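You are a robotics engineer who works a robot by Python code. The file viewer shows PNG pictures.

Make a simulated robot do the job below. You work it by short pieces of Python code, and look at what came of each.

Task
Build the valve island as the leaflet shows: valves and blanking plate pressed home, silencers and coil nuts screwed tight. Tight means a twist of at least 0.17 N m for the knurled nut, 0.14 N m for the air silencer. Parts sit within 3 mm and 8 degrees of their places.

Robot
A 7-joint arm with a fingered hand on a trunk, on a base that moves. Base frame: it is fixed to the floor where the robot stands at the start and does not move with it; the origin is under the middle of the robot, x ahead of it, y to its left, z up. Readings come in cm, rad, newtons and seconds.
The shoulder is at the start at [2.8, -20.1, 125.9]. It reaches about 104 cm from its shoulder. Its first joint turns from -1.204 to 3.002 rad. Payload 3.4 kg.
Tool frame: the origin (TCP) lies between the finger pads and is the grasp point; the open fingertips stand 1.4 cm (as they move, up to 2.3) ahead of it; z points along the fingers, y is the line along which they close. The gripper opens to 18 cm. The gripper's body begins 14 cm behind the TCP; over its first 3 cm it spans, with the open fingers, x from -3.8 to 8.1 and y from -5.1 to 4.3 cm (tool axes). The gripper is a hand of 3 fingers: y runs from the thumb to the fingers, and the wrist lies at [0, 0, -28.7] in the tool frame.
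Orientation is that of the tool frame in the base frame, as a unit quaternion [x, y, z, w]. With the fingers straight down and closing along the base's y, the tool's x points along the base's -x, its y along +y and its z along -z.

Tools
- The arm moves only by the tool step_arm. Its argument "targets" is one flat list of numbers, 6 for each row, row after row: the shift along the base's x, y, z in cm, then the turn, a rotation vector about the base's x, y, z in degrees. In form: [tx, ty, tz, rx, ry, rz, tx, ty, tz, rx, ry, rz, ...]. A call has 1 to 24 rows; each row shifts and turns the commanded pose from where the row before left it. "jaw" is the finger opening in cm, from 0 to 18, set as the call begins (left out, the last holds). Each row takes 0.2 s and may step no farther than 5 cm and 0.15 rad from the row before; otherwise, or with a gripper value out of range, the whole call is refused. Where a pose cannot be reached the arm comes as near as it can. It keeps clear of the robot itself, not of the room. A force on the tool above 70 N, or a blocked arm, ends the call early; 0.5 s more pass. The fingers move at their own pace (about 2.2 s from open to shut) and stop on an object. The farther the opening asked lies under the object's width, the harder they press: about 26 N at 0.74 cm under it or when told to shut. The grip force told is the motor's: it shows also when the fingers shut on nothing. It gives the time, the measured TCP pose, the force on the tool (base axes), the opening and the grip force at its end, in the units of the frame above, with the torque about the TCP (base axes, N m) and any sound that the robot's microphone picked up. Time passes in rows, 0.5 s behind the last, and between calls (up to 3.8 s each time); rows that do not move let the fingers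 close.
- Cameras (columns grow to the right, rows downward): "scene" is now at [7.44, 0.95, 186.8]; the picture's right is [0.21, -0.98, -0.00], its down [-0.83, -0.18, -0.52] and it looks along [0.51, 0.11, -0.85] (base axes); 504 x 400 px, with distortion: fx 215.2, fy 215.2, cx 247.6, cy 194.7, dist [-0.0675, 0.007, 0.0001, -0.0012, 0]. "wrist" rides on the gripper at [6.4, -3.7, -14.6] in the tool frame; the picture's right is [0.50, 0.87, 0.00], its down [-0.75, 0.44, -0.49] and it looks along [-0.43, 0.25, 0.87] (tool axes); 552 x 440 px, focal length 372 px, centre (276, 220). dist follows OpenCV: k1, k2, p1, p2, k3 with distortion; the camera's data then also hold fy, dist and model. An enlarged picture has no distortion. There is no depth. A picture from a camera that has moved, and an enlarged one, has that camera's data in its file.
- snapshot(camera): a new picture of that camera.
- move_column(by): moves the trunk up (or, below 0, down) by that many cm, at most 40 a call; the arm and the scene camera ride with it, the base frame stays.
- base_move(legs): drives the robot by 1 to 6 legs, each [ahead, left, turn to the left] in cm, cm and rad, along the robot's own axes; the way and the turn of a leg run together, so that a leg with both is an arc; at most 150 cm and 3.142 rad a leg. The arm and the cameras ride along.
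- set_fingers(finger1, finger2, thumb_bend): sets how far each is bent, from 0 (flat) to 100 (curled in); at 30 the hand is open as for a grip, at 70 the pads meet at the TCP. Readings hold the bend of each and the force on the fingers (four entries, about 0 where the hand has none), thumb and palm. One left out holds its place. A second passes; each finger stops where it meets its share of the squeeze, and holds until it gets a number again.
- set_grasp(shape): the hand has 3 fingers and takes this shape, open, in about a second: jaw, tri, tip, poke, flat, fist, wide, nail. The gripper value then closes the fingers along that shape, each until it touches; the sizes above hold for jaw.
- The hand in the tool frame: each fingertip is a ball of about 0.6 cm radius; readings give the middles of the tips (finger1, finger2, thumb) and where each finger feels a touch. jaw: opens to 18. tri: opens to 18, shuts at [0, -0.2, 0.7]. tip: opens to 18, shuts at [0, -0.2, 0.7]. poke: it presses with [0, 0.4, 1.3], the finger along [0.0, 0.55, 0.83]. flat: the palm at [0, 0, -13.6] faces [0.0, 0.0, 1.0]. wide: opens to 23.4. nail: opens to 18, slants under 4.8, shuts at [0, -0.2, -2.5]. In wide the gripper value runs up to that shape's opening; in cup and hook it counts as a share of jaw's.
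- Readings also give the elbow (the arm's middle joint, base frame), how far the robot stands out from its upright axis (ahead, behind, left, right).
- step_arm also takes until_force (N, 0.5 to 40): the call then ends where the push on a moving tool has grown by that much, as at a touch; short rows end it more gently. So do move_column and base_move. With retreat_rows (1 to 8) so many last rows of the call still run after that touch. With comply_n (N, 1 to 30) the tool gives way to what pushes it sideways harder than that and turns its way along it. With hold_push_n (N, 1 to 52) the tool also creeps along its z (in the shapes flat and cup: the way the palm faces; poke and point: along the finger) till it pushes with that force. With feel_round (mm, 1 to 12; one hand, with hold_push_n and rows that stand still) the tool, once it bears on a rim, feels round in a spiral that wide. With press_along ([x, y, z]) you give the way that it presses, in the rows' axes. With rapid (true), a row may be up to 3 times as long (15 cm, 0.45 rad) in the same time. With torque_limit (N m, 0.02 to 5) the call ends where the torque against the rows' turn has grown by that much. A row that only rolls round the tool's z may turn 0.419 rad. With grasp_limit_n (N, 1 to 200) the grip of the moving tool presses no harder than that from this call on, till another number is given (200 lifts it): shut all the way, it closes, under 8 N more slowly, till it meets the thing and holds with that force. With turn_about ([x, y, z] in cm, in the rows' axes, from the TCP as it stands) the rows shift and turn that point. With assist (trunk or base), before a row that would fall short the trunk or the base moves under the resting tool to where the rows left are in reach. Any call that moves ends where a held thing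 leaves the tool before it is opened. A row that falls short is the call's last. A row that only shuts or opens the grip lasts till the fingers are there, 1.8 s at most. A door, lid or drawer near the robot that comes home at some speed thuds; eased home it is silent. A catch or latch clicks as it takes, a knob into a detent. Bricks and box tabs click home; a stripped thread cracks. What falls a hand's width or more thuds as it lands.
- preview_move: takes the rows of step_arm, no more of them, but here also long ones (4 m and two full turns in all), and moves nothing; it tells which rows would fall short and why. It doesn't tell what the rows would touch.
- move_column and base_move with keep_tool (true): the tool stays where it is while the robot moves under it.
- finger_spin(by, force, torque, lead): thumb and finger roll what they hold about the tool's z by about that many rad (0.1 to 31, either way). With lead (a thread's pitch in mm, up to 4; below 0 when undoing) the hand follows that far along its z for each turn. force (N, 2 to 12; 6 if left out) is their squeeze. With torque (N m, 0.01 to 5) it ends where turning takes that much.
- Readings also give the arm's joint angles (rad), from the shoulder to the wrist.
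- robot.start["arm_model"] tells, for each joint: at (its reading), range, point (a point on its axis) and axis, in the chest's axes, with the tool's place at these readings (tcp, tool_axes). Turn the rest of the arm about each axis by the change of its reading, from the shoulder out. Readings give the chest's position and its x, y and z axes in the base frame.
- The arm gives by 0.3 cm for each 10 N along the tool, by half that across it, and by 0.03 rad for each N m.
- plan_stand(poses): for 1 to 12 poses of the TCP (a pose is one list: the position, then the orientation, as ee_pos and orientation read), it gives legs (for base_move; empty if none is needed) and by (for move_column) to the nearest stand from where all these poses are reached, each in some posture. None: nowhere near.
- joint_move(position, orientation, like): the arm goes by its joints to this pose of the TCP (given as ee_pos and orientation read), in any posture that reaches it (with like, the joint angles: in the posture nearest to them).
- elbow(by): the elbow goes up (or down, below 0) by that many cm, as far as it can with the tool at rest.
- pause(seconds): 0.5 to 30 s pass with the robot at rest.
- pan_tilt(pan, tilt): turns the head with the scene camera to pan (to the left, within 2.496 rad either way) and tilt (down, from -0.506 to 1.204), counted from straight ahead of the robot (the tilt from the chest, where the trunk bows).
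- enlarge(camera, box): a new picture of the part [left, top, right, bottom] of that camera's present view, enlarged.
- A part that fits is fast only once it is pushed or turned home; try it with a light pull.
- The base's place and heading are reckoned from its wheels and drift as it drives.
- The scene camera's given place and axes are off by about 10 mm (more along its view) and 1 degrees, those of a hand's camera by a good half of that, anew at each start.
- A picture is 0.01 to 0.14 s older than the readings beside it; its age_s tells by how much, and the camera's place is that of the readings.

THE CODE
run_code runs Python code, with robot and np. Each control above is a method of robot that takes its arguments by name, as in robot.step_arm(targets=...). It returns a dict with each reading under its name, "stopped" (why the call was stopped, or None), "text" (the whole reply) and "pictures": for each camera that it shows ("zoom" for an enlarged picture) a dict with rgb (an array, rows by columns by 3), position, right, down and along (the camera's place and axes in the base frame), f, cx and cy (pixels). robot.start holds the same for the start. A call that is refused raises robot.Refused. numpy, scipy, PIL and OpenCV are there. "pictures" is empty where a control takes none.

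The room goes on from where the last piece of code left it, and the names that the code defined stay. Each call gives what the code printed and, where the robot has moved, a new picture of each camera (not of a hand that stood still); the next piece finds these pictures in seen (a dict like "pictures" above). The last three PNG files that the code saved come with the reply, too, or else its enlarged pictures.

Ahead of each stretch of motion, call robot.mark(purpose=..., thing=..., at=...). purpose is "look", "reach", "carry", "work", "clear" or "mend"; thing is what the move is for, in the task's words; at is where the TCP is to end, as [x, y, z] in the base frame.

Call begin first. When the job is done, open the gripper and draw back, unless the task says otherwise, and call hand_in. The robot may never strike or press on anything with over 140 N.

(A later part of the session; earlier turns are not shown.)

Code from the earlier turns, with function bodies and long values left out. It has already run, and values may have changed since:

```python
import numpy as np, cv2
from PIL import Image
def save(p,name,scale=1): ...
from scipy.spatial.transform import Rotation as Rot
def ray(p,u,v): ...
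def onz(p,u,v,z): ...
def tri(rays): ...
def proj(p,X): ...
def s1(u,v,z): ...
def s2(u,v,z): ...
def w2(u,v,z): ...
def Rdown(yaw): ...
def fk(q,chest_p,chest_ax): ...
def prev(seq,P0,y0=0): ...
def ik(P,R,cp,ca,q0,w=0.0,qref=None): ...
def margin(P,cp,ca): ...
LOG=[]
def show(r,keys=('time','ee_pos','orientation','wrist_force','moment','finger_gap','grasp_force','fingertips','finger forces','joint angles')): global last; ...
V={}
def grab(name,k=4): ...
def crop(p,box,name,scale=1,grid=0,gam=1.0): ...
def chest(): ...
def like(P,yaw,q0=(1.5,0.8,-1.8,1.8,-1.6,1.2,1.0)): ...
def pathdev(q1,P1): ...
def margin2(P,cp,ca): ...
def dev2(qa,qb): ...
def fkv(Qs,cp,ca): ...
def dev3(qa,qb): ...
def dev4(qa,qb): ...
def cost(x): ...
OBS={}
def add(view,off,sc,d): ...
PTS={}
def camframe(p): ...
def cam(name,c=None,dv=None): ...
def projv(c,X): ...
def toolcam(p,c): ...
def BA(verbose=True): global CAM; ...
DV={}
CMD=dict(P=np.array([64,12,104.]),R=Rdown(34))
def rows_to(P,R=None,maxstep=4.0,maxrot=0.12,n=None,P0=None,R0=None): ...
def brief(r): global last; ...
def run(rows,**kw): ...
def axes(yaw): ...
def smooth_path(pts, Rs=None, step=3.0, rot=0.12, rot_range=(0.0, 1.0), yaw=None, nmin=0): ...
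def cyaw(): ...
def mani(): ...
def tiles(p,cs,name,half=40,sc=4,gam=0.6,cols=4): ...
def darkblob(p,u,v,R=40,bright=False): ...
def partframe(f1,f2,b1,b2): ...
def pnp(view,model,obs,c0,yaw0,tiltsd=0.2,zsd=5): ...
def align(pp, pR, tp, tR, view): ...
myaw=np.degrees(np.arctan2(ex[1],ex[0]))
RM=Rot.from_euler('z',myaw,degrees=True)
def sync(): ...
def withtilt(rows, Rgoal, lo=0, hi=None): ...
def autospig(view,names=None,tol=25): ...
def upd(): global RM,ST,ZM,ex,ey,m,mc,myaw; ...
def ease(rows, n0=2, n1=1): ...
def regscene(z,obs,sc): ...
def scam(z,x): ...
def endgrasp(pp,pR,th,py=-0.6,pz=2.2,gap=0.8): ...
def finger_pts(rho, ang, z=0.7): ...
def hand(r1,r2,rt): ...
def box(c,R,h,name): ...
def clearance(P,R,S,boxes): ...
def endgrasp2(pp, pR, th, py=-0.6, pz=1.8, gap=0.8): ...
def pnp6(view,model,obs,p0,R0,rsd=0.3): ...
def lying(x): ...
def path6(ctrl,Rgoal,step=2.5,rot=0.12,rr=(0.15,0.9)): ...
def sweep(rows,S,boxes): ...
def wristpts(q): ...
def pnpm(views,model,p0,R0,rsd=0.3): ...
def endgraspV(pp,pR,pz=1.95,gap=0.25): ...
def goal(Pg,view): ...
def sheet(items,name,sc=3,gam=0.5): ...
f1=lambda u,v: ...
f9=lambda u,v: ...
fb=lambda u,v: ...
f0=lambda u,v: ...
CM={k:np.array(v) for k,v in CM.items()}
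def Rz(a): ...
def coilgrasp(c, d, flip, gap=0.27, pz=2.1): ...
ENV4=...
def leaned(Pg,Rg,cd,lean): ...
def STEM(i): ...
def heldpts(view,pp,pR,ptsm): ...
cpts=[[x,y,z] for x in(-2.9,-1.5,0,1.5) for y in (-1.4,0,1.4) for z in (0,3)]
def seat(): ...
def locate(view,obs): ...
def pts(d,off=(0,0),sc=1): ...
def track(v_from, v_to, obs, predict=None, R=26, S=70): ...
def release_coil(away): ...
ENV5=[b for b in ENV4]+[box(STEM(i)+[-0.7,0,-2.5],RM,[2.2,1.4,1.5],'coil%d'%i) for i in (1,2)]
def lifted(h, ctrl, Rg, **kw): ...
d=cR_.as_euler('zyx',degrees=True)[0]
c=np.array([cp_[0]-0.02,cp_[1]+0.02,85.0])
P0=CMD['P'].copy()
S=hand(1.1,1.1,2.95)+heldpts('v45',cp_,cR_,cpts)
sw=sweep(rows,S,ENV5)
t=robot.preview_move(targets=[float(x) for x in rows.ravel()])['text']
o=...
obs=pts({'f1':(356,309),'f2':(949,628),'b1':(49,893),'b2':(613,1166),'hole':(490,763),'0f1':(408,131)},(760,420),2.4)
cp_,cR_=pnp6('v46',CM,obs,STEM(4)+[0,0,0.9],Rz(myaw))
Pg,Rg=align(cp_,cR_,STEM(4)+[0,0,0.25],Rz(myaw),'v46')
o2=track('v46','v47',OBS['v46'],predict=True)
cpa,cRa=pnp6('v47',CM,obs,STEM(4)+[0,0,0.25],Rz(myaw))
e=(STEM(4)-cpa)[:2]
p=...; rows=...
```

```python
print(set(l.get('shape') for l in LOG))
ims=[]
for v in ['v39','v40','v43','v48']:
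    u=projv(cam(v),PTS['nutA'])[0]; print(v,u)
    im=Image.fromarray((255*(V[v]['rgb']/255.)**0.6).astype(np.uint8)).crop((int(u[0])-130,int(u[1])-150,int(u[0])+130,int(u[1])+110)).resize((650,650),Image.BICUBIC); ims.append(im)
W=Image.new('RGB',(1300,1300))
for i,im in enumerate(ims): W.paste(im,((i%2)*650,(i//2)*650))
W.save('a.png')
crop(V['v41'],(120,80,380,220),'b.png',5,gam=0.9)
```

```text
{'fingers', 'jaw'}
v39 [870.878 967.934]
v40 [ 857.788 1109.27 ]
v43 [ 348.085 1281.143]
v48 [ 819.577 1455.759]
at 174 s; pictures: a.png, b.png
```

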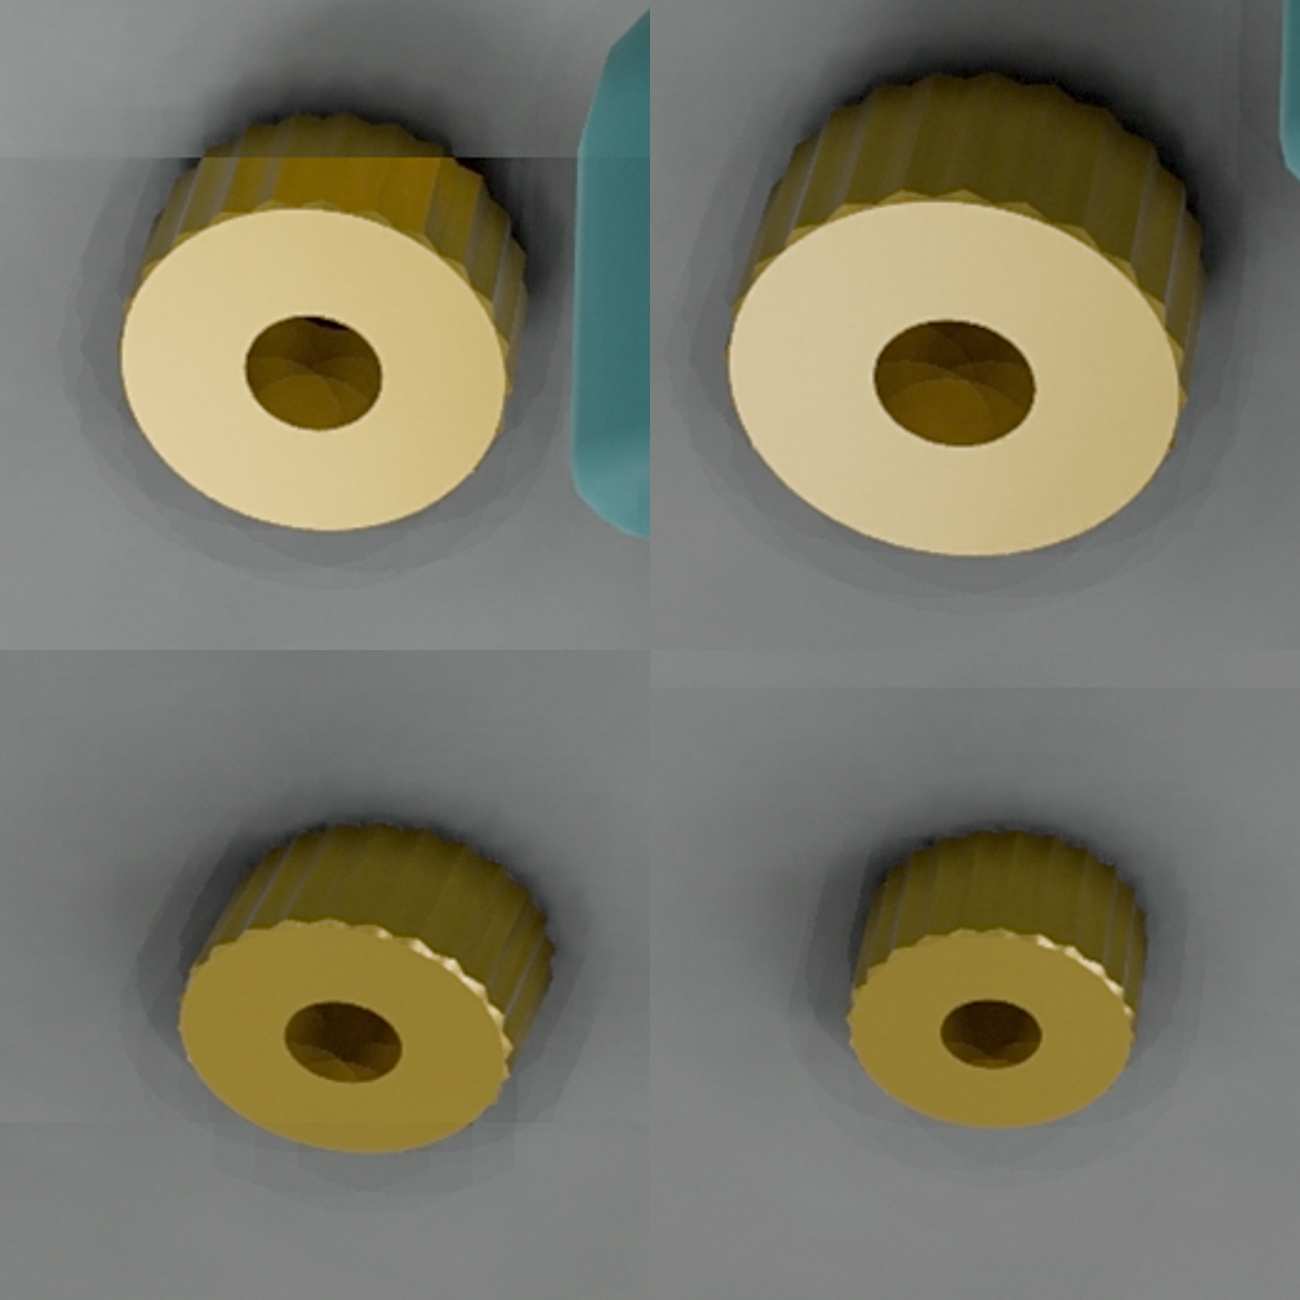

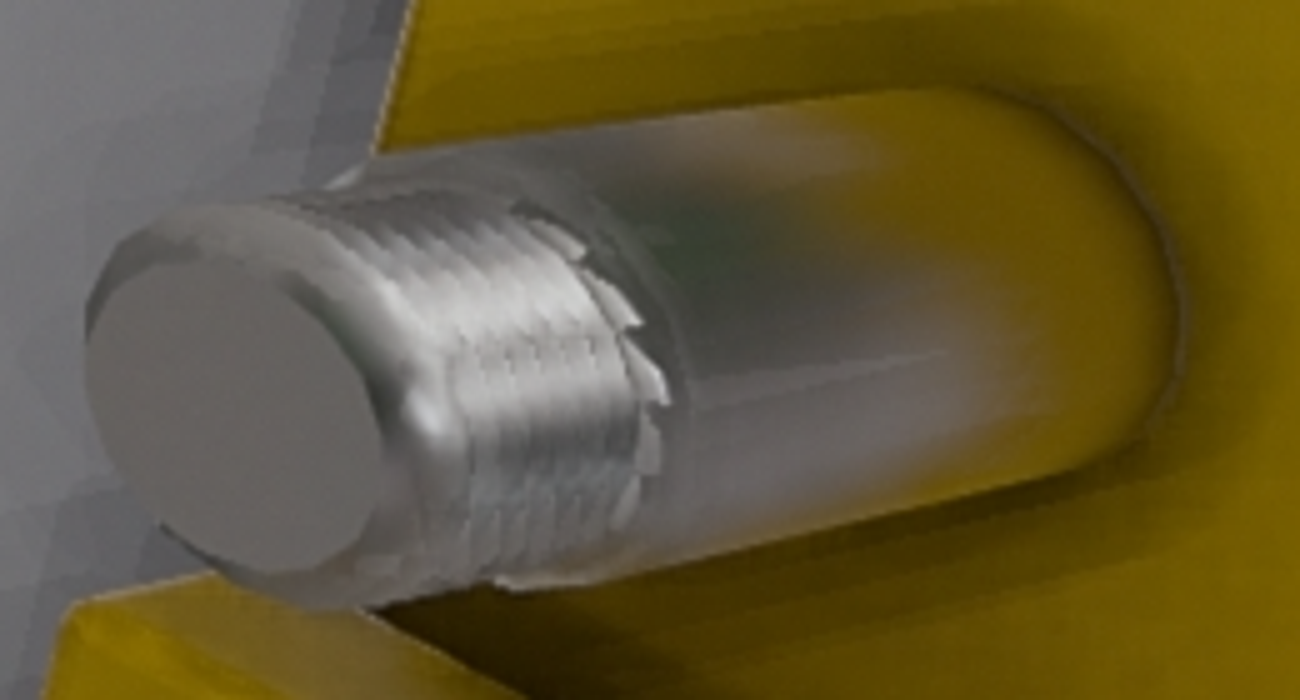

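```python
def tp(v,i,xy):
    u=projv(cam(v),np.array([63.63,-12.23,86.2]))[0]; return (int(u[0])-130+(xy[0]-(i%2)*650)/2.5,int(u[1])-150+(xy[1]-(i//2)*650)/2.5)
cs={'v39':(0,(314,373)),'v40':(1,(955,383)),'v43':(2,(343,1042)),'v48':(3,(991,1034))}
X,res=tri([ray(cam(v),*tp(v,*cs[v])) for v in cs]); print(X,res)
X2,res=tri([ray(cam(v),*tp(v,*cs[v])) for v in ('v39','v40')]); print(X2,res)
for zt in (86.1,86.2,86.3):
    c=onz(cam('v40'),*tp('v40',1,(955,383)),zt)
    print(zt,c,[round(float(np.linalg.norm(onz(cam('v40'),*tp('v40',1,q),zt)-c)),3) for q in [(729,355),(1179,400),(965,555),(935,202),(874,377),(1035,388),(960,446)]])
    # bottom rim
    print('  bottom',[ [round(float(np.linalg.norm((onz(cam('v40'),*tp('v40',1,q),zb)-c)[:2])),3) for q in [(992,73),(938,73),(1046,86),(1206,270),(775,185)]] for zb in (zt-1.1,zt-1.2,zt-1.3)])
# thread rings on the yellow stem
c41=cam('v41'); s=STEM(4)
toward=(c41['position']-s)*[1,1,0]; toward/=np.linalg.norm(toward)
print([np.round((projv(c41,s+0.4*toward-[0,0,h])[0]-[120,80])*5) for h in (0,0.125,0.25,0.5,0.75,1.0,1.1)])
```

```text
[ 63.663 -12.104  86.221] [0.05780747405914124, 0.02238145063552481, 0.0597550968566821, 0.027559934822866287]
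[ 63.929 -12.32   86.649] [0.014361824134120528, 0.01436182413413387]
86.1 [ 63.554 -12.054  86.1  ] [1.215, 1.21, 1.213, 1.201, 0.436, 0.431, 0.436]
  bottom [[1.282, 1.282, 1.265, 1.25, 1.245], [1.213, 1.218, 1.195, 1.243, 1.243], [1.144, 1.155, 1.125, 1.24, 1.245]]
86.2 [ 63.624 -12.1    86.2  ] [1.208, 1.202, 1.205, 1.194, 0.433, 0.429, 0.433]
  bottom [[1.269, 1.27, 1.252, 1.241, 1.237], [1.2, 1.206, 1.182, 1.235, 1.235], [1.131, 1.143, 1.112, 1.232, 1.238]]
86.3 [ 63.693 -12.146  86.3  ] [1.2, 1.195, 1.198, 1.186, 0.431, 0.426, 0.43]
  bottom [[1.256, 1.257, 1.24, 1.233, 1.229], [1.187, 1.193, 1.169, 1.226, 1.227], [1.118, 1.13, 1.099, 1.225, 1.23]]
[array([416., 379.]), array([445., 374.]), array([473., 369.]), array([529., 359.]), array([583., 349.]), array([635., 340.]), array([656., 336.])]
at 174 s; pictures: none, as the robot has not moved
```

```python
PTS['nutA']=np.array([63.66,-12.11,86.22])
robot.mark(purpose='clear',thing='coil on the yellow valve',at=[43.7,-17.0,99.0])
r=robot.set_grasp(shape='tip'); brief(r); sync()
P0=CMD['P'].copy()
Pn=np.array([63.66,-12.11,86.5]); Ph=Pn+[0,0,3.5]
CMDsave=dict(CMD)
rows=lifted(2.0,[P0+[0,0,6],P0+[6,1,7.5],[60,-13,100],Ph+[0,0,4],Ph],Rdown(140),step=2.4,rot=0.15*0.98,rr=(0.05,0.92))
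ENV6=[b for b in ENV4]+[box(STEM(i)+[-0.7,0,-2.5],RM,[2.2,1.4,1.5],'coil%d'%i) for i in (1,2,4)]
print(len(rows),sweep(rows,hand(2.6,2.6,2.6),ENV6)); print(sweep(rows[:7],hand(7,7,7),ENV6))
print(robot.preview_move(targets=[float(x) for x in rows.ravel()])['text'])
p=grab('v49'); crop(p,(0,0,2208,1760),'a.png',0.6,gam=0.7)
```

```text
t 174.4 pos [43.62, -16.93, 94.31] yaw -1.4 tilt [-2.05  1.06] F [0.8, 0.6, -0.6] M [-0.02, 0.01, -0.01] gap 18.0 grip 0.1
   tips [[8.3, 4.67, 0.8], [-8.16, 4.82, 0.76], [0.0, -9.54, 0.72]] ff [0.1, 0.0, 0.1, 0.0, 0.1, 0.1] q [1.089, 1.895, -1.269, 2.105, -1.501, 1.36, 2.011]
22 {'manifold': (7.67, 'f2', 2), 'blank': (5.93, 'f2', 2), 'holder': (24.21, 'f2', 16), 'yellow': (0.83, 'th', 2), 'bstem': (6.11, 'f2', 2), 'bblock': (6.07, 'f2', 2), 'rstem': (10.38, 'f2', 5), 'rblock': (8.95, 'f2', 10), 'coil1': (9.56, 'f2', 5), 'coil2': (5.33, 'f2', 2), 'coil4': (1.95, 'th', 2)}
{'manifold': (7.82, 'th', 2), 'blank': (6.3, 'f2', 2), 'holder': (23.62, 'f2', 6), 'yellow': (3.12, 'f1', 6), 'bstem': (6.65, 'f2', 2), 'bblock': (4.92, 'f2', 2), 'rstem': (9.03, 'f2', 6), 'rblock': (7.52, 'f2', 6), 'coil1': (8.3, 'f2', 6), 'coil2': (5.26, 'f1', 2), 'coil4': (4.25, 'f1', 6)}
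every row is in reach
fingertips at the last pose, as now bent (base frame): [[67.1, -21.0, 89.1], [54.5, -10.5, 89.2], [70.0, -4.8, 89.1]]
at 174 s; pictures: scene, wrist, a.png
```

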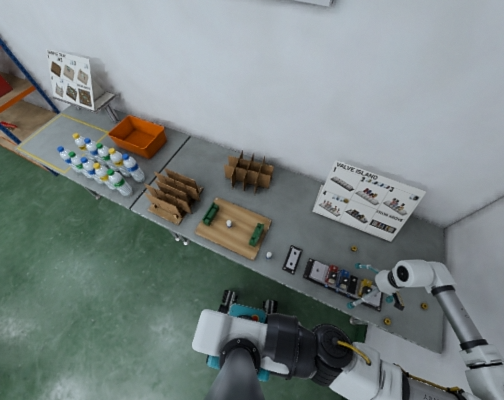

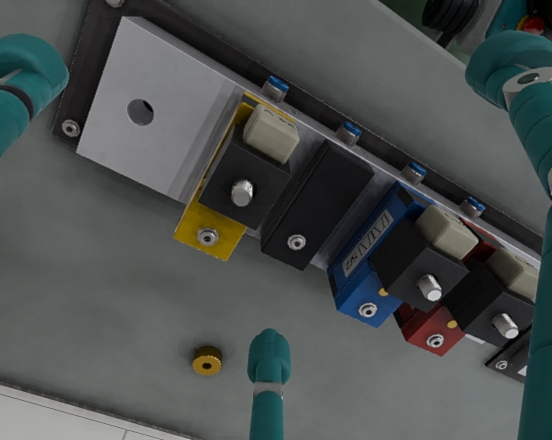

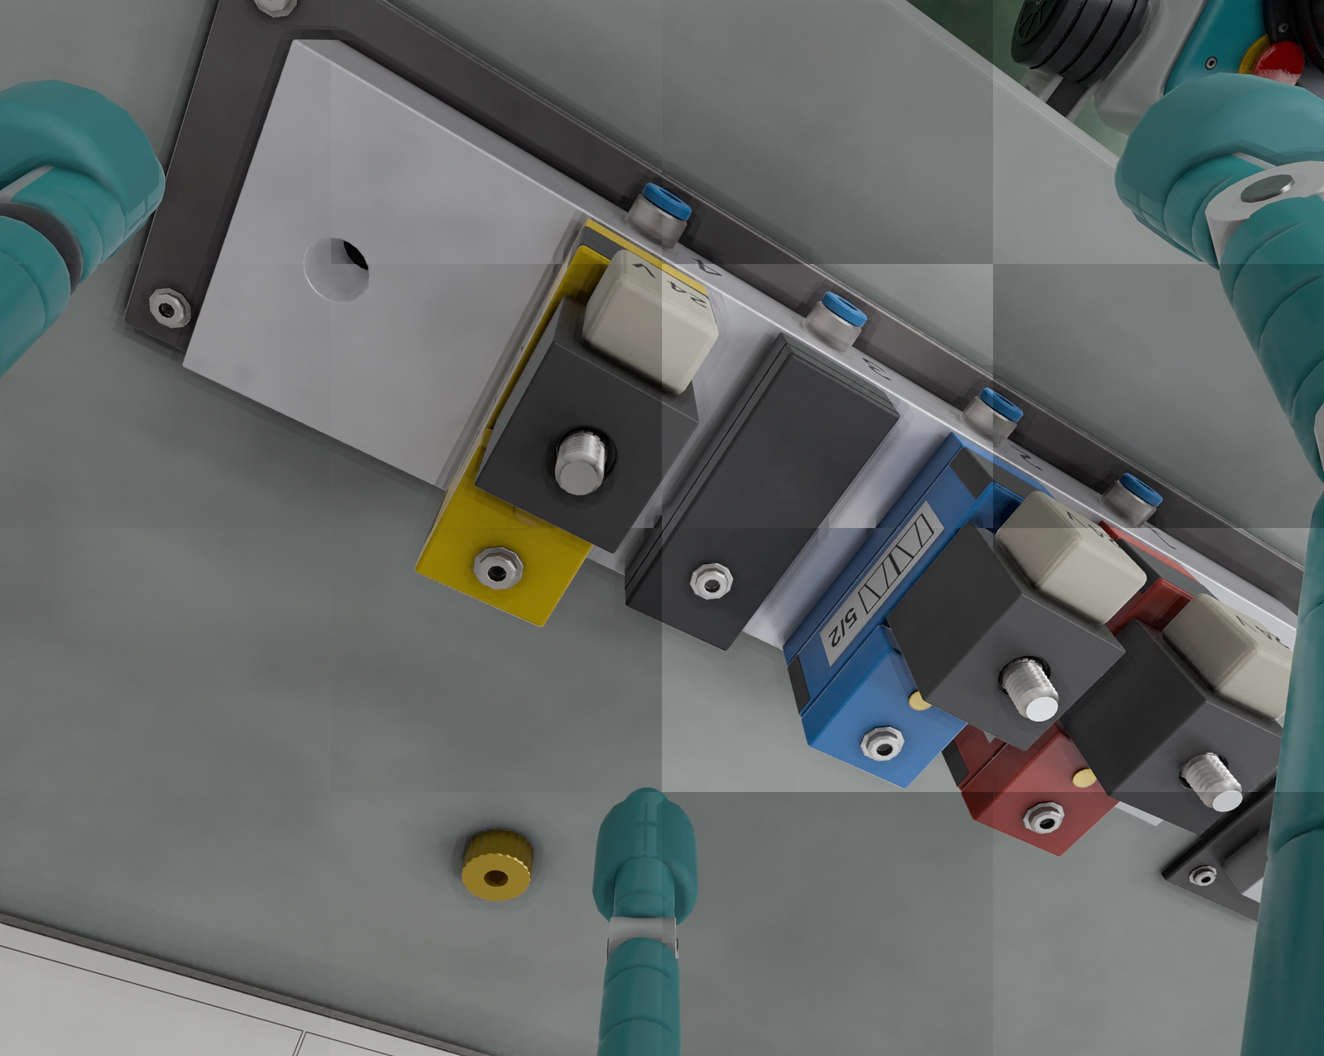

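```python
robot.mark(purpose='reach',thing='knurled nut',at=[float(x) for x in Pn])
r=run(rows,jaw=4.0)
p=grab('v50'); crop(p,(500,200,1600,1200),'a.png',1.1,gam=0.7)
print((projv(cam('v50'),PTS['nutA'])[0]-[500,200])*1.1)
```

```text
t 179.4 pos [63.6, -12.09, 89.83] yaw 139.6 tilt [-0.14  0.29] F [0.1, 0.7, 0.3] M [0.01, 0.01, -0.02] gap 3.96 grip 0.1
   tips [[2.24, 1.31, 0.65], [-2.33, 1.32, 0.68], [-0.05, -2.64, 0.73]] ff [0.1, 0.0, 0.1, 0.0, 0.0, 0.0] q [1.087, 1.326, -1.124, 1.597, -1.693, 1.522, -0.428]
   >> joints allow a turn about the tool's z of: [3.316, -2.443]
[641.265 499.666]
at 179 s; pictures: scene, wrist, a.png
```

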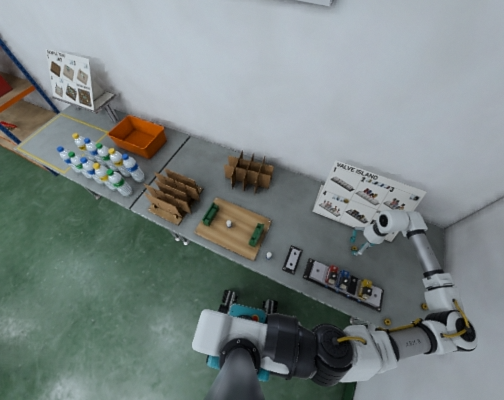

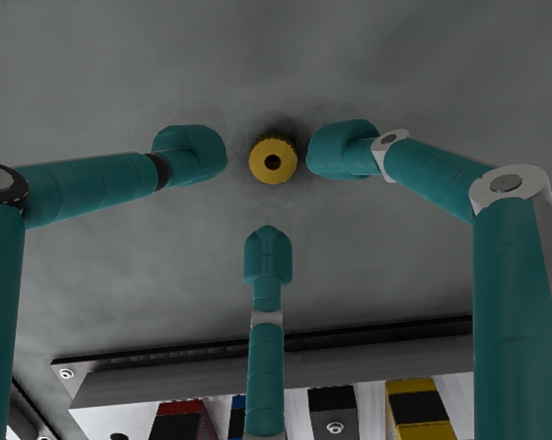

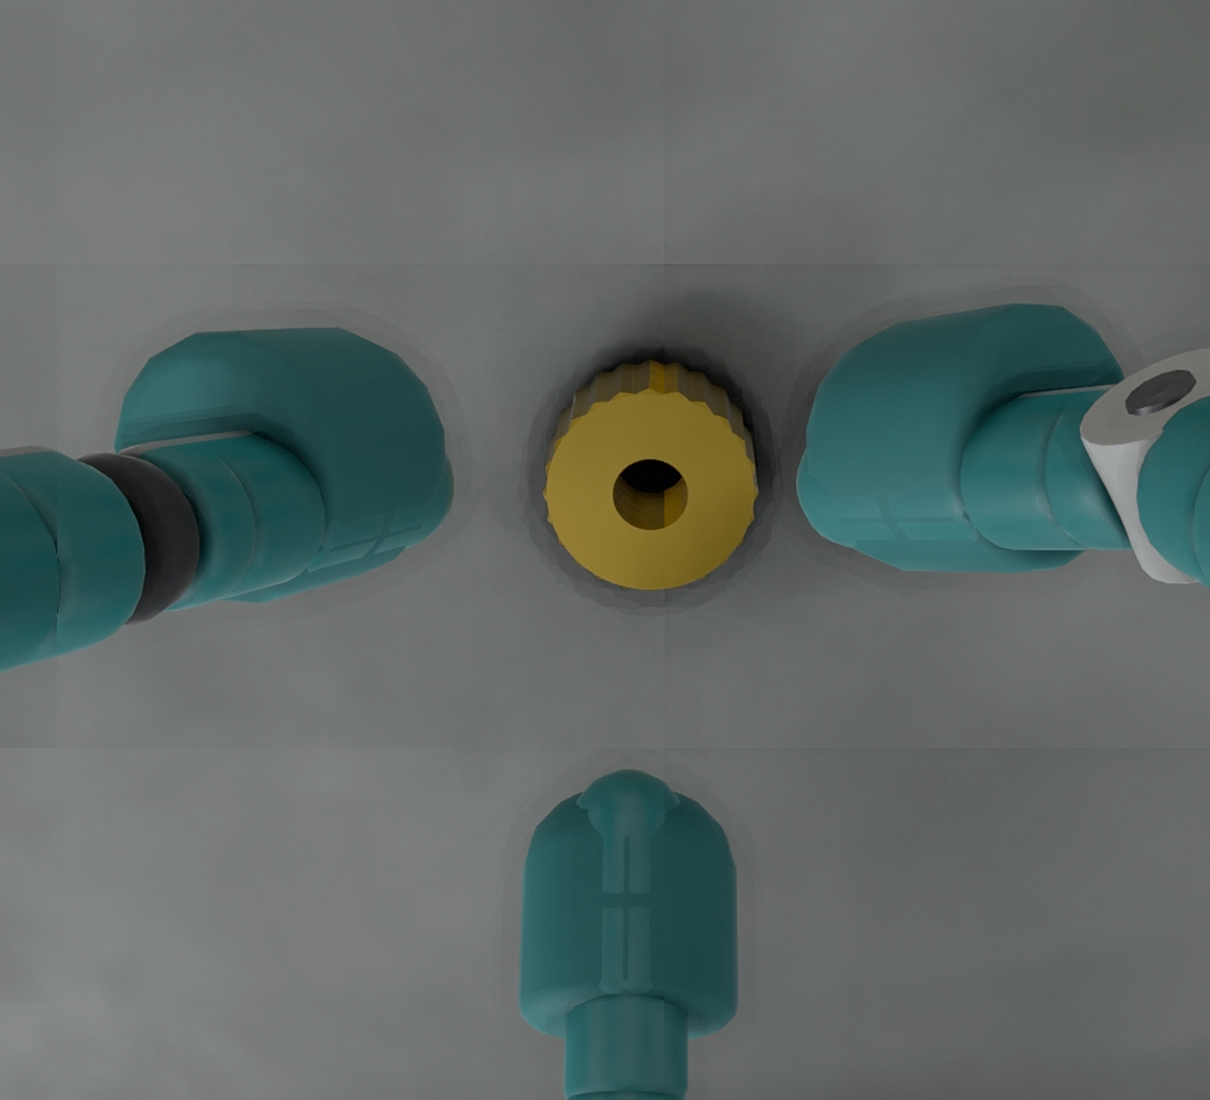

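```python
c=onz(cam('v50'),500+650.5/1.1,200+494.5/1.1,86.22); print(c)
def descend(Pt,view,fr=((0.6,0.15),(0.4,0.27),(0,0.28),(0,0.2),(0,0.1)),R=None,**kw):
    dP=goal(Pt,view)-CMD['P']; rv=np.zeros(3) if R is None else np.degrees((R*CMD['R'].inv()).as_rotvec())
    return run([np.r_[dP[:2]*a,dP[2]*b,rv*a] for a,b in fr],**kw)
r=descend(np.array([c[0],c[1],86.52]),'v50',until_force=4)
if not r['stopped']:
    r=run([[0]*6]*2,jaw=1.6,grasp_limit_n=10)
p=grab('v51'); crop(p,(700,400,1500,1100),'a.png',1.5,gam=0.7)
```

```text
[ 63.703 -12.227  86.22 ]
t 181.3 pos [63.81, -12.14, 86.6] yaw 139.6 tilt [-0.14  0.29] F [-0.2, 1.0, -0.6] M [0.02, -0.01, -0.02] gap 3.96 grip 0.0
   tips [[2.24, 1.31, 0.65], [-2.33, 1.32, 0.68], [-0.05, -2.64, 0.73]] ff [0.0, 0.1, 0.0, 0.0, 0.0, 0.0] q [1.038, 1.309, -1.143, 1.567, -1.71, 1.456, -0.438]
   >> joints allow a turn about the tool's z of: [3.491, -2.443]
t 182.7 pos [63.87, -12.23, 86.56] yaw 139.6 tilt [-0.14  0.29] F [0.6, -0.3, -0.5] M [-0.02, 0.03, 0.01] gap 2.46 grip 10.2
   tips [[1.43, 0.83, 0.51], [-1.32, 0.82, 0.55], [-0.03, -1.66, 0.61]] ff [7.8, 7.9, 0.1, 0.0, 7.6, 0.0] q [1.038, 1.307, -1.143, 1.564, -1.71, 1.456, -0.44]
   >> mean force: [0.19, 0.0, 0.25]
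   >> touch: [[1.0, 0.63, 0.58], [-0.99, 0.54, 0.62], [-0.01, -1.28, 0.53]]
   >> joints allow a turn about the tool's z of: [3.491, -2.443]
at 183 s; pictures: scene, wrist, a.png
```

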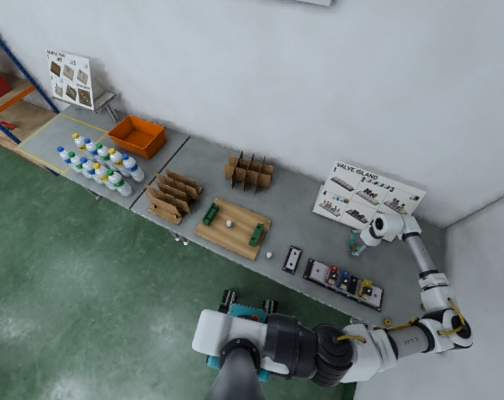

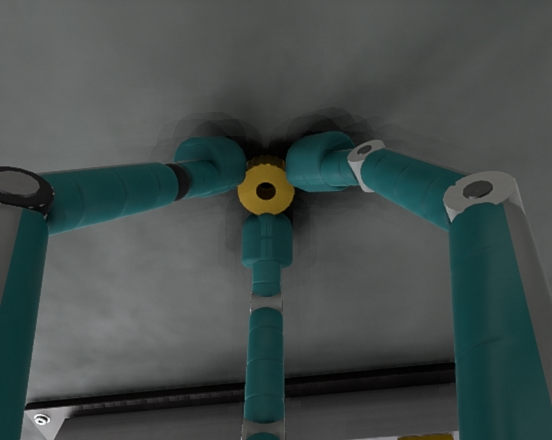

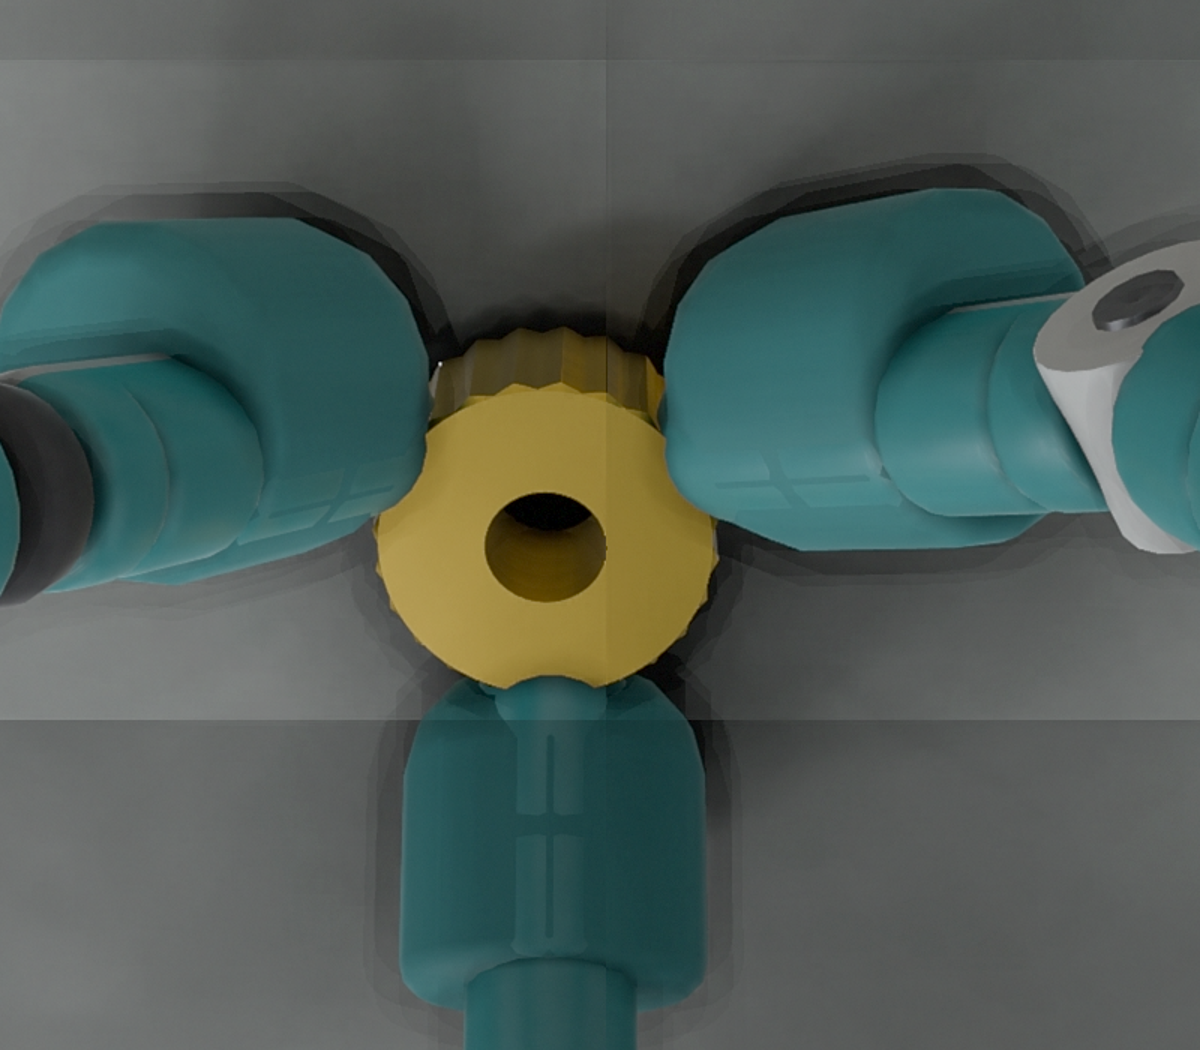

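```python
def intool(view,X):
    return Rot.from_quat(V[view]['Q']).inv().apply(X-V[view]['P']-DV.get(view,np.zeros(6))[3:])
c=onz(cam('v51'),700+545.5/1.5,400+547/1.5,86.22); nt=intool('v51',c); print(c,nt)
Rg=Rdown(290); Pg=STEM(1)+[0,0,0.55+1.18]-Rg.apply(nt); print(Pg)
def lifted_yaw(h,ctrl,dyaw,step=2.4,rot=0.145,rr=(0.05,0.92)):
    P0=CMD['P'].copy(); CMD['P']=P0+[0,0,h]
    try: rows=smooth_path(ctrl,yaw=dyaw,step=step,rot=rot,rot_range=rr)
    finally: CMD['P']=P0
    return np.vstack([[[0,0,0.35*h,0,0,0],[0,0,0.65*h,0,0,0]],rows[:-1],rows[-1]*0.65,rows[-1]*0.35])
P0=CMD['P'].copy()
rows=lifted_yaw(1.2,[P0+[0,0,9],[59,-10,101],[47,-4,101.5],Pg+[0,0,2.5],Pg],290-cyaw())
NUT=[(np.array([1.25*np.cos(a),1.25*np.sin(a),1.52]),0.05,'held') for a in np.linspace(0,6.28,9)]+[(np.array([0,0,1.52]),0.05,'held')]
sw=sweep(rows,hand(1.65,1.65,1.65)+NUT,ENV6); print(len(rows),sw)
t=robot.preview_move(targets=[float(x) for x in rows.ravel()])['text']; print(t)
```

```text
[ 63.974 -12.126  86.22 ] [ 0.014 -0.146  0.34 ]
[44.334 -3.018 97.501]
23 {'manifold': (7.11, 'f1', 22), 'blank': (8.43, 'f2', 22), 'holder': (15.28, 'f1', 22), 'yellow': (7.62, 'f2', 12), 'bstem': (2.58, 'f2', 22), 'bblock': (3.56, 'f2', 22), 'rstem': (0.38, 'held', 22), 'rblock': (3.09, 'f2', 22), 'coil1': (1.31, 'th', 22), 'coil2': (2.17, 'f2', 22), 'coil4': (10.34, 'f2', 15)}
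every row is in reach
fingertips at the last pose, as now bent (base frame): [[44.8, -1.4, 96.8], [45.7, -4.0, 96.9], [42.9, -3.6, 96.8]]
at 183 s; pictures: scene, wrist
```

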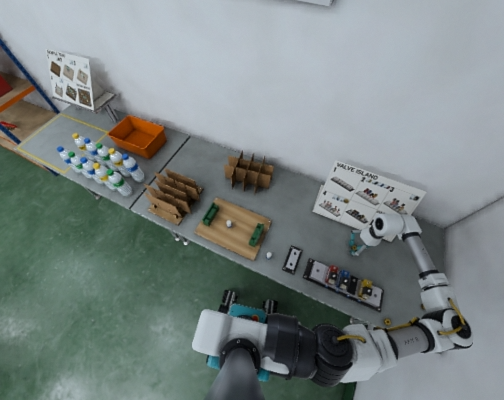

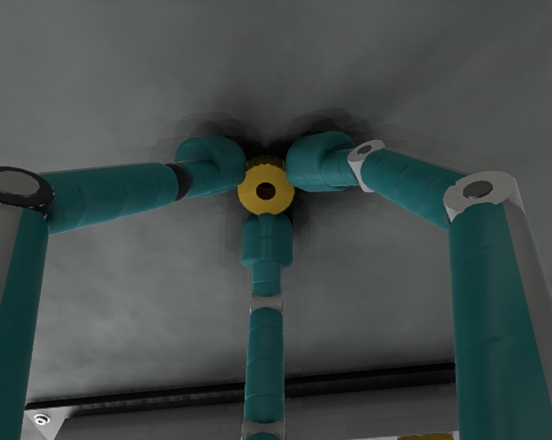

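```python
robot.mark(purpose='carry',thing='knurled nut',at=[float(x) for x in Pg])
r=run(rows)
p=grab('v52'); crop(p,(700,400,1500,1100),'a.png',1.5,gam=0.7); crop(p,(400,100,1800,1300),'b.png',1,gam=0.7)
for k in ['Rscrew','Rbtn','Rb1','Rb2','Rf1','Rf2','Bscrew','Bbtn','Bstem','Bb1','Bb2','Kk_screw','Ystem','Yscrew','holeL','cLF','cLB','scLF','h1','h2']:
    print(k,np.round(projv(cam('v52'),PTS[k])[0]-[400,100]))
```

```text
t 187.8 pos [44.57, -2.9, 97.37] yaw -70.2 tilt [0.16 0.03] F [-0.7, 0.4, -0.4] M [-0.04, 0.0, 0.01] gap 2.48 grip 10.3
   tips [[1.43, 0.83, 0.51], [-1.23, 0.8, 0.66], [-0.03, -1.66, 0.61]] ff [8.0, 7.6, 0.0, 0.1, 7.2, 0.1] q [1.063, 1.553, -1.014, 2.295, -1.571, 1.592, -2.555]
   >> touch: [[1.02, 0.59, 0.55], [-1.0, 0.57, 0.61], [0.01, -1.31, 0.63]]
   >> joints allow a turn about the tool's z of: [5.585, -0.349]
Rscrew [827. 715.]
Rbtn [761. 633.]
Rb1 [785. 806.]
Rb2 [950. 694.]
Rf1 [452. 404.]
Rf2 [619. 261.]
Bscrew [562. 898.]
Bbtn [496. 826.]
Bstem [340. 817.]
Bb1 [535. 974.]
Bb2 [679. 877.]
Kk_screw [331. 942.]
Ystem [-137. 1180.]
Yscrew [ 129. 1198.]
holeL [1010.  240.]
cLF [ 998. -105.]
cLB [1272.  342.]
scLF [1044. -193.]
h1 [1684. -505.]
h2 [1828. -109.]
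at 188 s; pictures: scene, wrist, a.png, b.png
```

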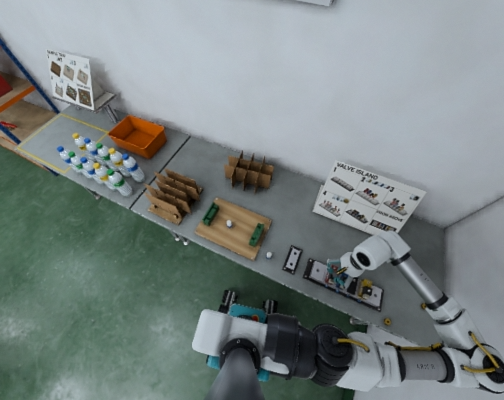

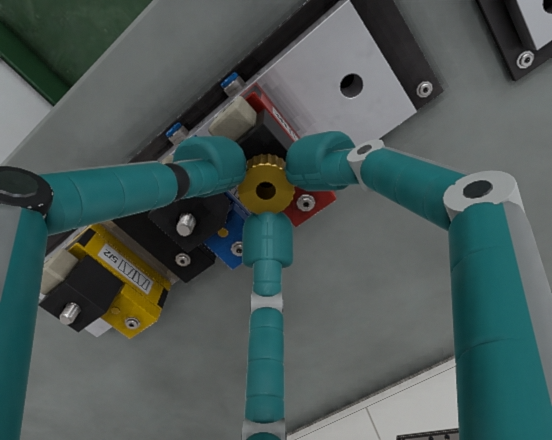

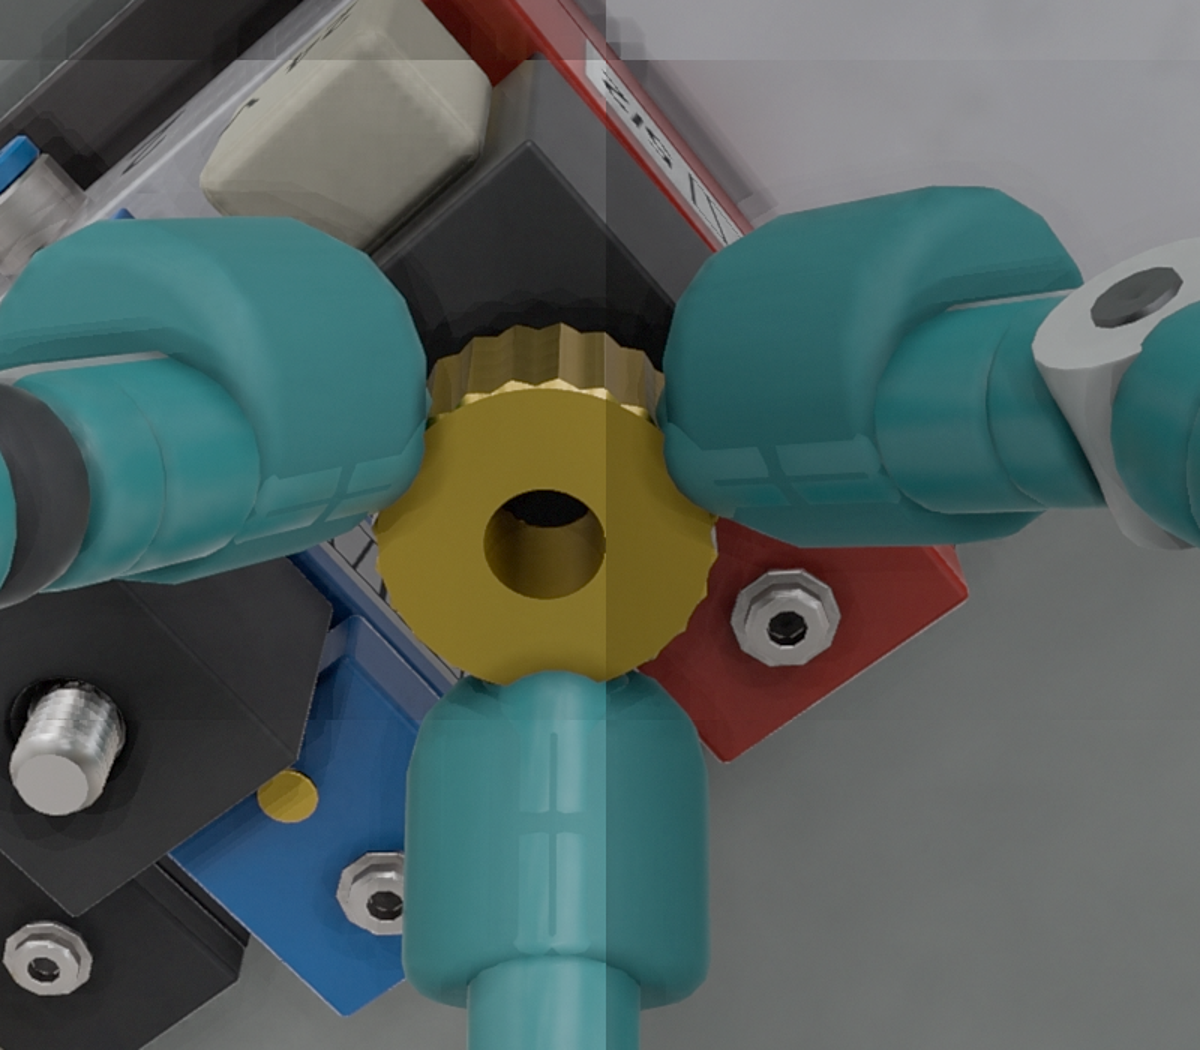

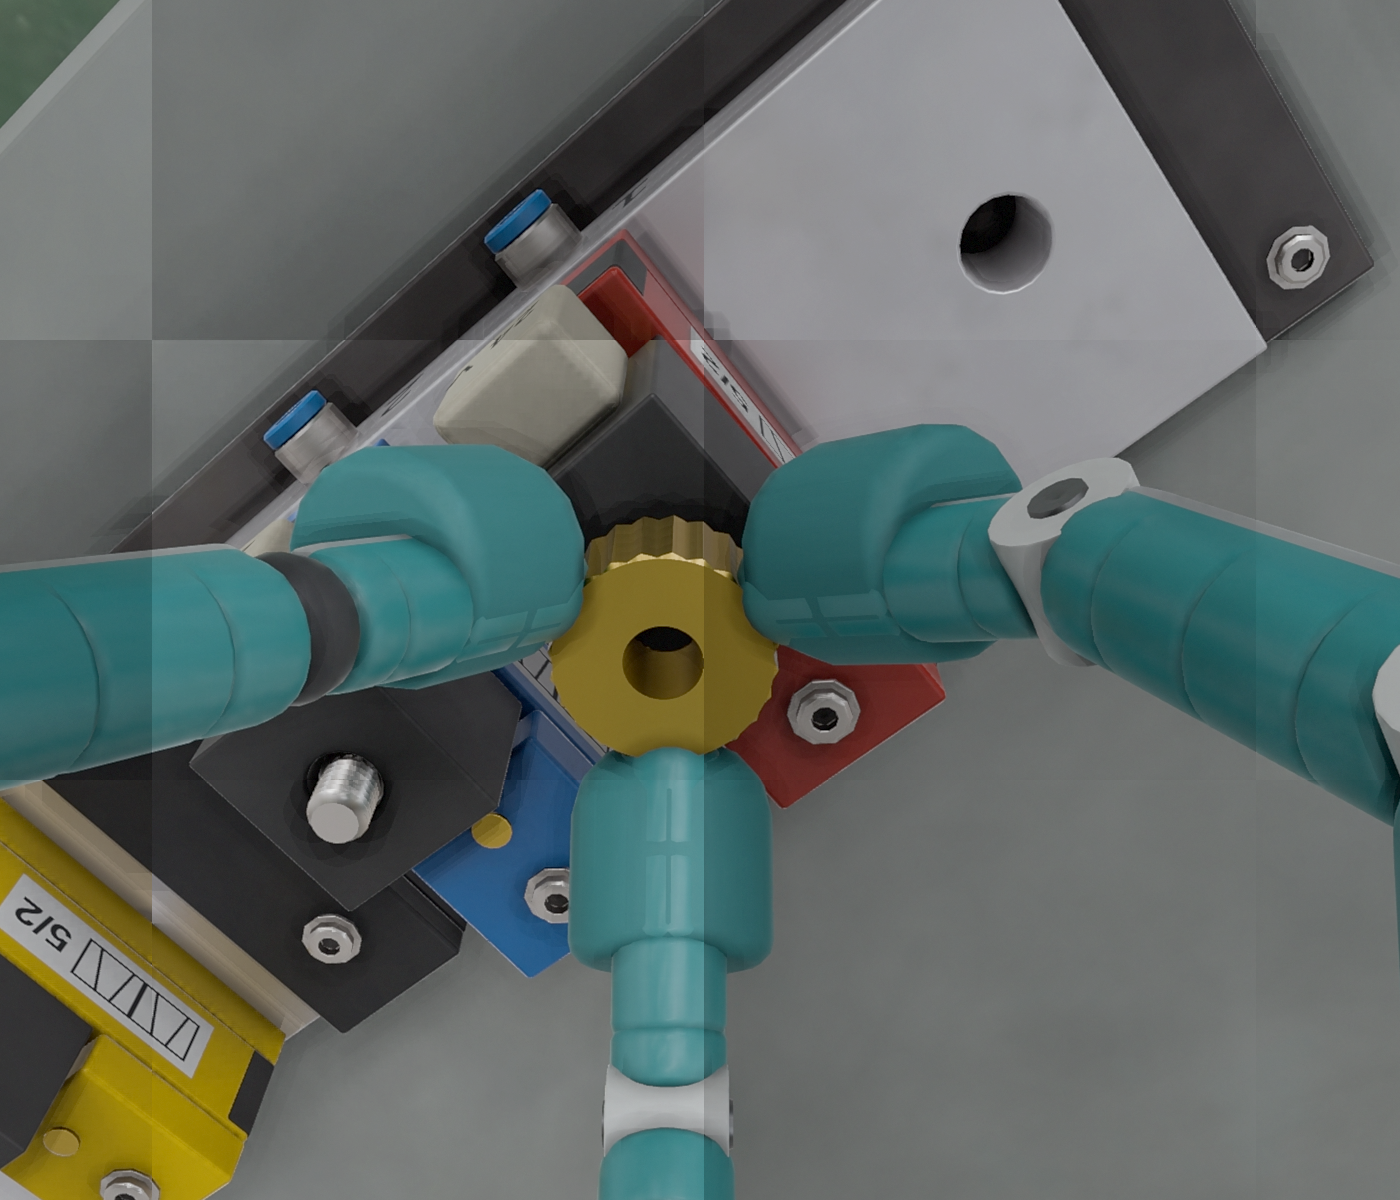

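```python
o=pts({'Rscrew':(787,627),'Rb1':(724,764),'Rb2':(970,596),'Bbtn':(288,797),'Bstem':(51,784),'Bb1':(345,1017),'Bscrew':(385,904),'Kk_screw':(44,968)},(700,400),1.5)
o.update(pts({'holeL':(1006,243),'cLB':(1267,346),'Rf2':(615,266)},(400,100),1))
locate('v52',o); OBS['v52']=o
def heldxyz(view,uv,zt):
    # point of the held part seen at uv, at depth zt along the tool
    o_,d_=ray(cam(view),*uv); Rt=Rot.from_rotvec(DV.get(view,np.zeros(6))[:3])*Rot.from_quat(V[view]['Q']); P=V[view]['P']+DV.get(view,np.zeros(6))[3:]
    z=Rt.apply([0,0,1.]); s=(zt-(o_-P)@z)/(d_@z); return o_+s*d_,z
nuv=(700+544.5/1.5,400+544/1.5)
c,zt=heldxyz('v52',nuv,0.35); b=c+1.18*zt; print(c,b,STEM(1),STEM(1)-b,intool('v52',c))
print(CMD['P'],V['v52']['P'])
```

```text
dv [ 0.8 -0.2 -0.5] [ 0.002  0.071 -0.04 ] res {'Rscrew': [-1.6, 1.0], 'Rb1': [-1.7, 0.5], 'Rb2': [-0.8, 1.1], 'Bbtn': [0.1, -1.6], 'Bstem': [1.7, -0.9], 'Bb1': [1.9, 0.3], 'Bscrew': [2.0, -0.5], 'Kk_screw': [-2.1, 0.6], 'holeL': [0.2, 0.6], 'cLB': [1.4, -0.9], 'Rf2': [-0.8, -0.5]}
[44.537 -2.933 96.98 ] [44.54  -2.931 95.8  ] [44.192 -3.054 95.431] [-0.348 -0.123 -0.369] [-0.085 -0.07   0.35 ]
[44.334 -3.018 97.501] [44.57 -2.9  97.37]
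at 188 s; pictures: none, as the robot has not moved
```

```python
e=STEM(1)-b
r=run([[e[0]*0.6,e[1]*0.6,-0.05,0,0,0],[e[0]*0.4,e[1]*0.4,-0.05,0,0,0]])
p=grab('v53'); o2=track('v52','v53',OBS['v52'],predict=True); locate('v53',o2); OBS['v53']=o2
c,zt=heldxyz('v53',nuv,0.35); b=c+1.18*zt; print(b,STEM(1)-b)
crop(p,(700,400,1500,1100),'a.png',1.5,gam=0.7)
```

```text
t 188.5 pos [44.29, -3.25, 97.37] yaw -70.4 tilt [0.07 0.09] F [0.0, -0.6, -0.2] M [-0.01, -0.05, 0.01] gap 2.48 grip 10.0
   tips [[1.43, 0.83, 0.51], [-1.23, 0.8, 0.66], [-0.03, -1.66, 0.61]] ff [7.9, 7.8, 0.0, 0.0, 7.2, 0.0] q [1.058, 1.567, -1.018, 2.302, -1.569, 1.583, -2.559]
   >> touch: [[1.01, 0.59, 0.59], [-0.99, 0.56, 0.6], [0.07, -1.32, 0.57]]
   >> joints allow a turn about the tool's z of: [5.585, -0.349]
dv [ 1.  -0.6 -2.8] [-0.001 -0.01  -0.039] res {'Rscrew': [-1.8, 0.6], 'Rb1': [-1.9, 0.1], 'Rb2': [-0.9, 0.3], 'Bbtn': [-0.4, -1.8], 'Bstem': [1.5, -0.9], 'Bb1': [1.7, 0.4], 'Kk_screw': [-2.0, 0.7], 'holeL': [1.6, 1.2], 'cLB': [1.2, -1.6], 'Rf2': [0.4, 1.1]}
[44.225 -3.114 95.802] [-0.033  0.06  -0.371]
at 188 s; pictures: scene, wrist, a.png
```

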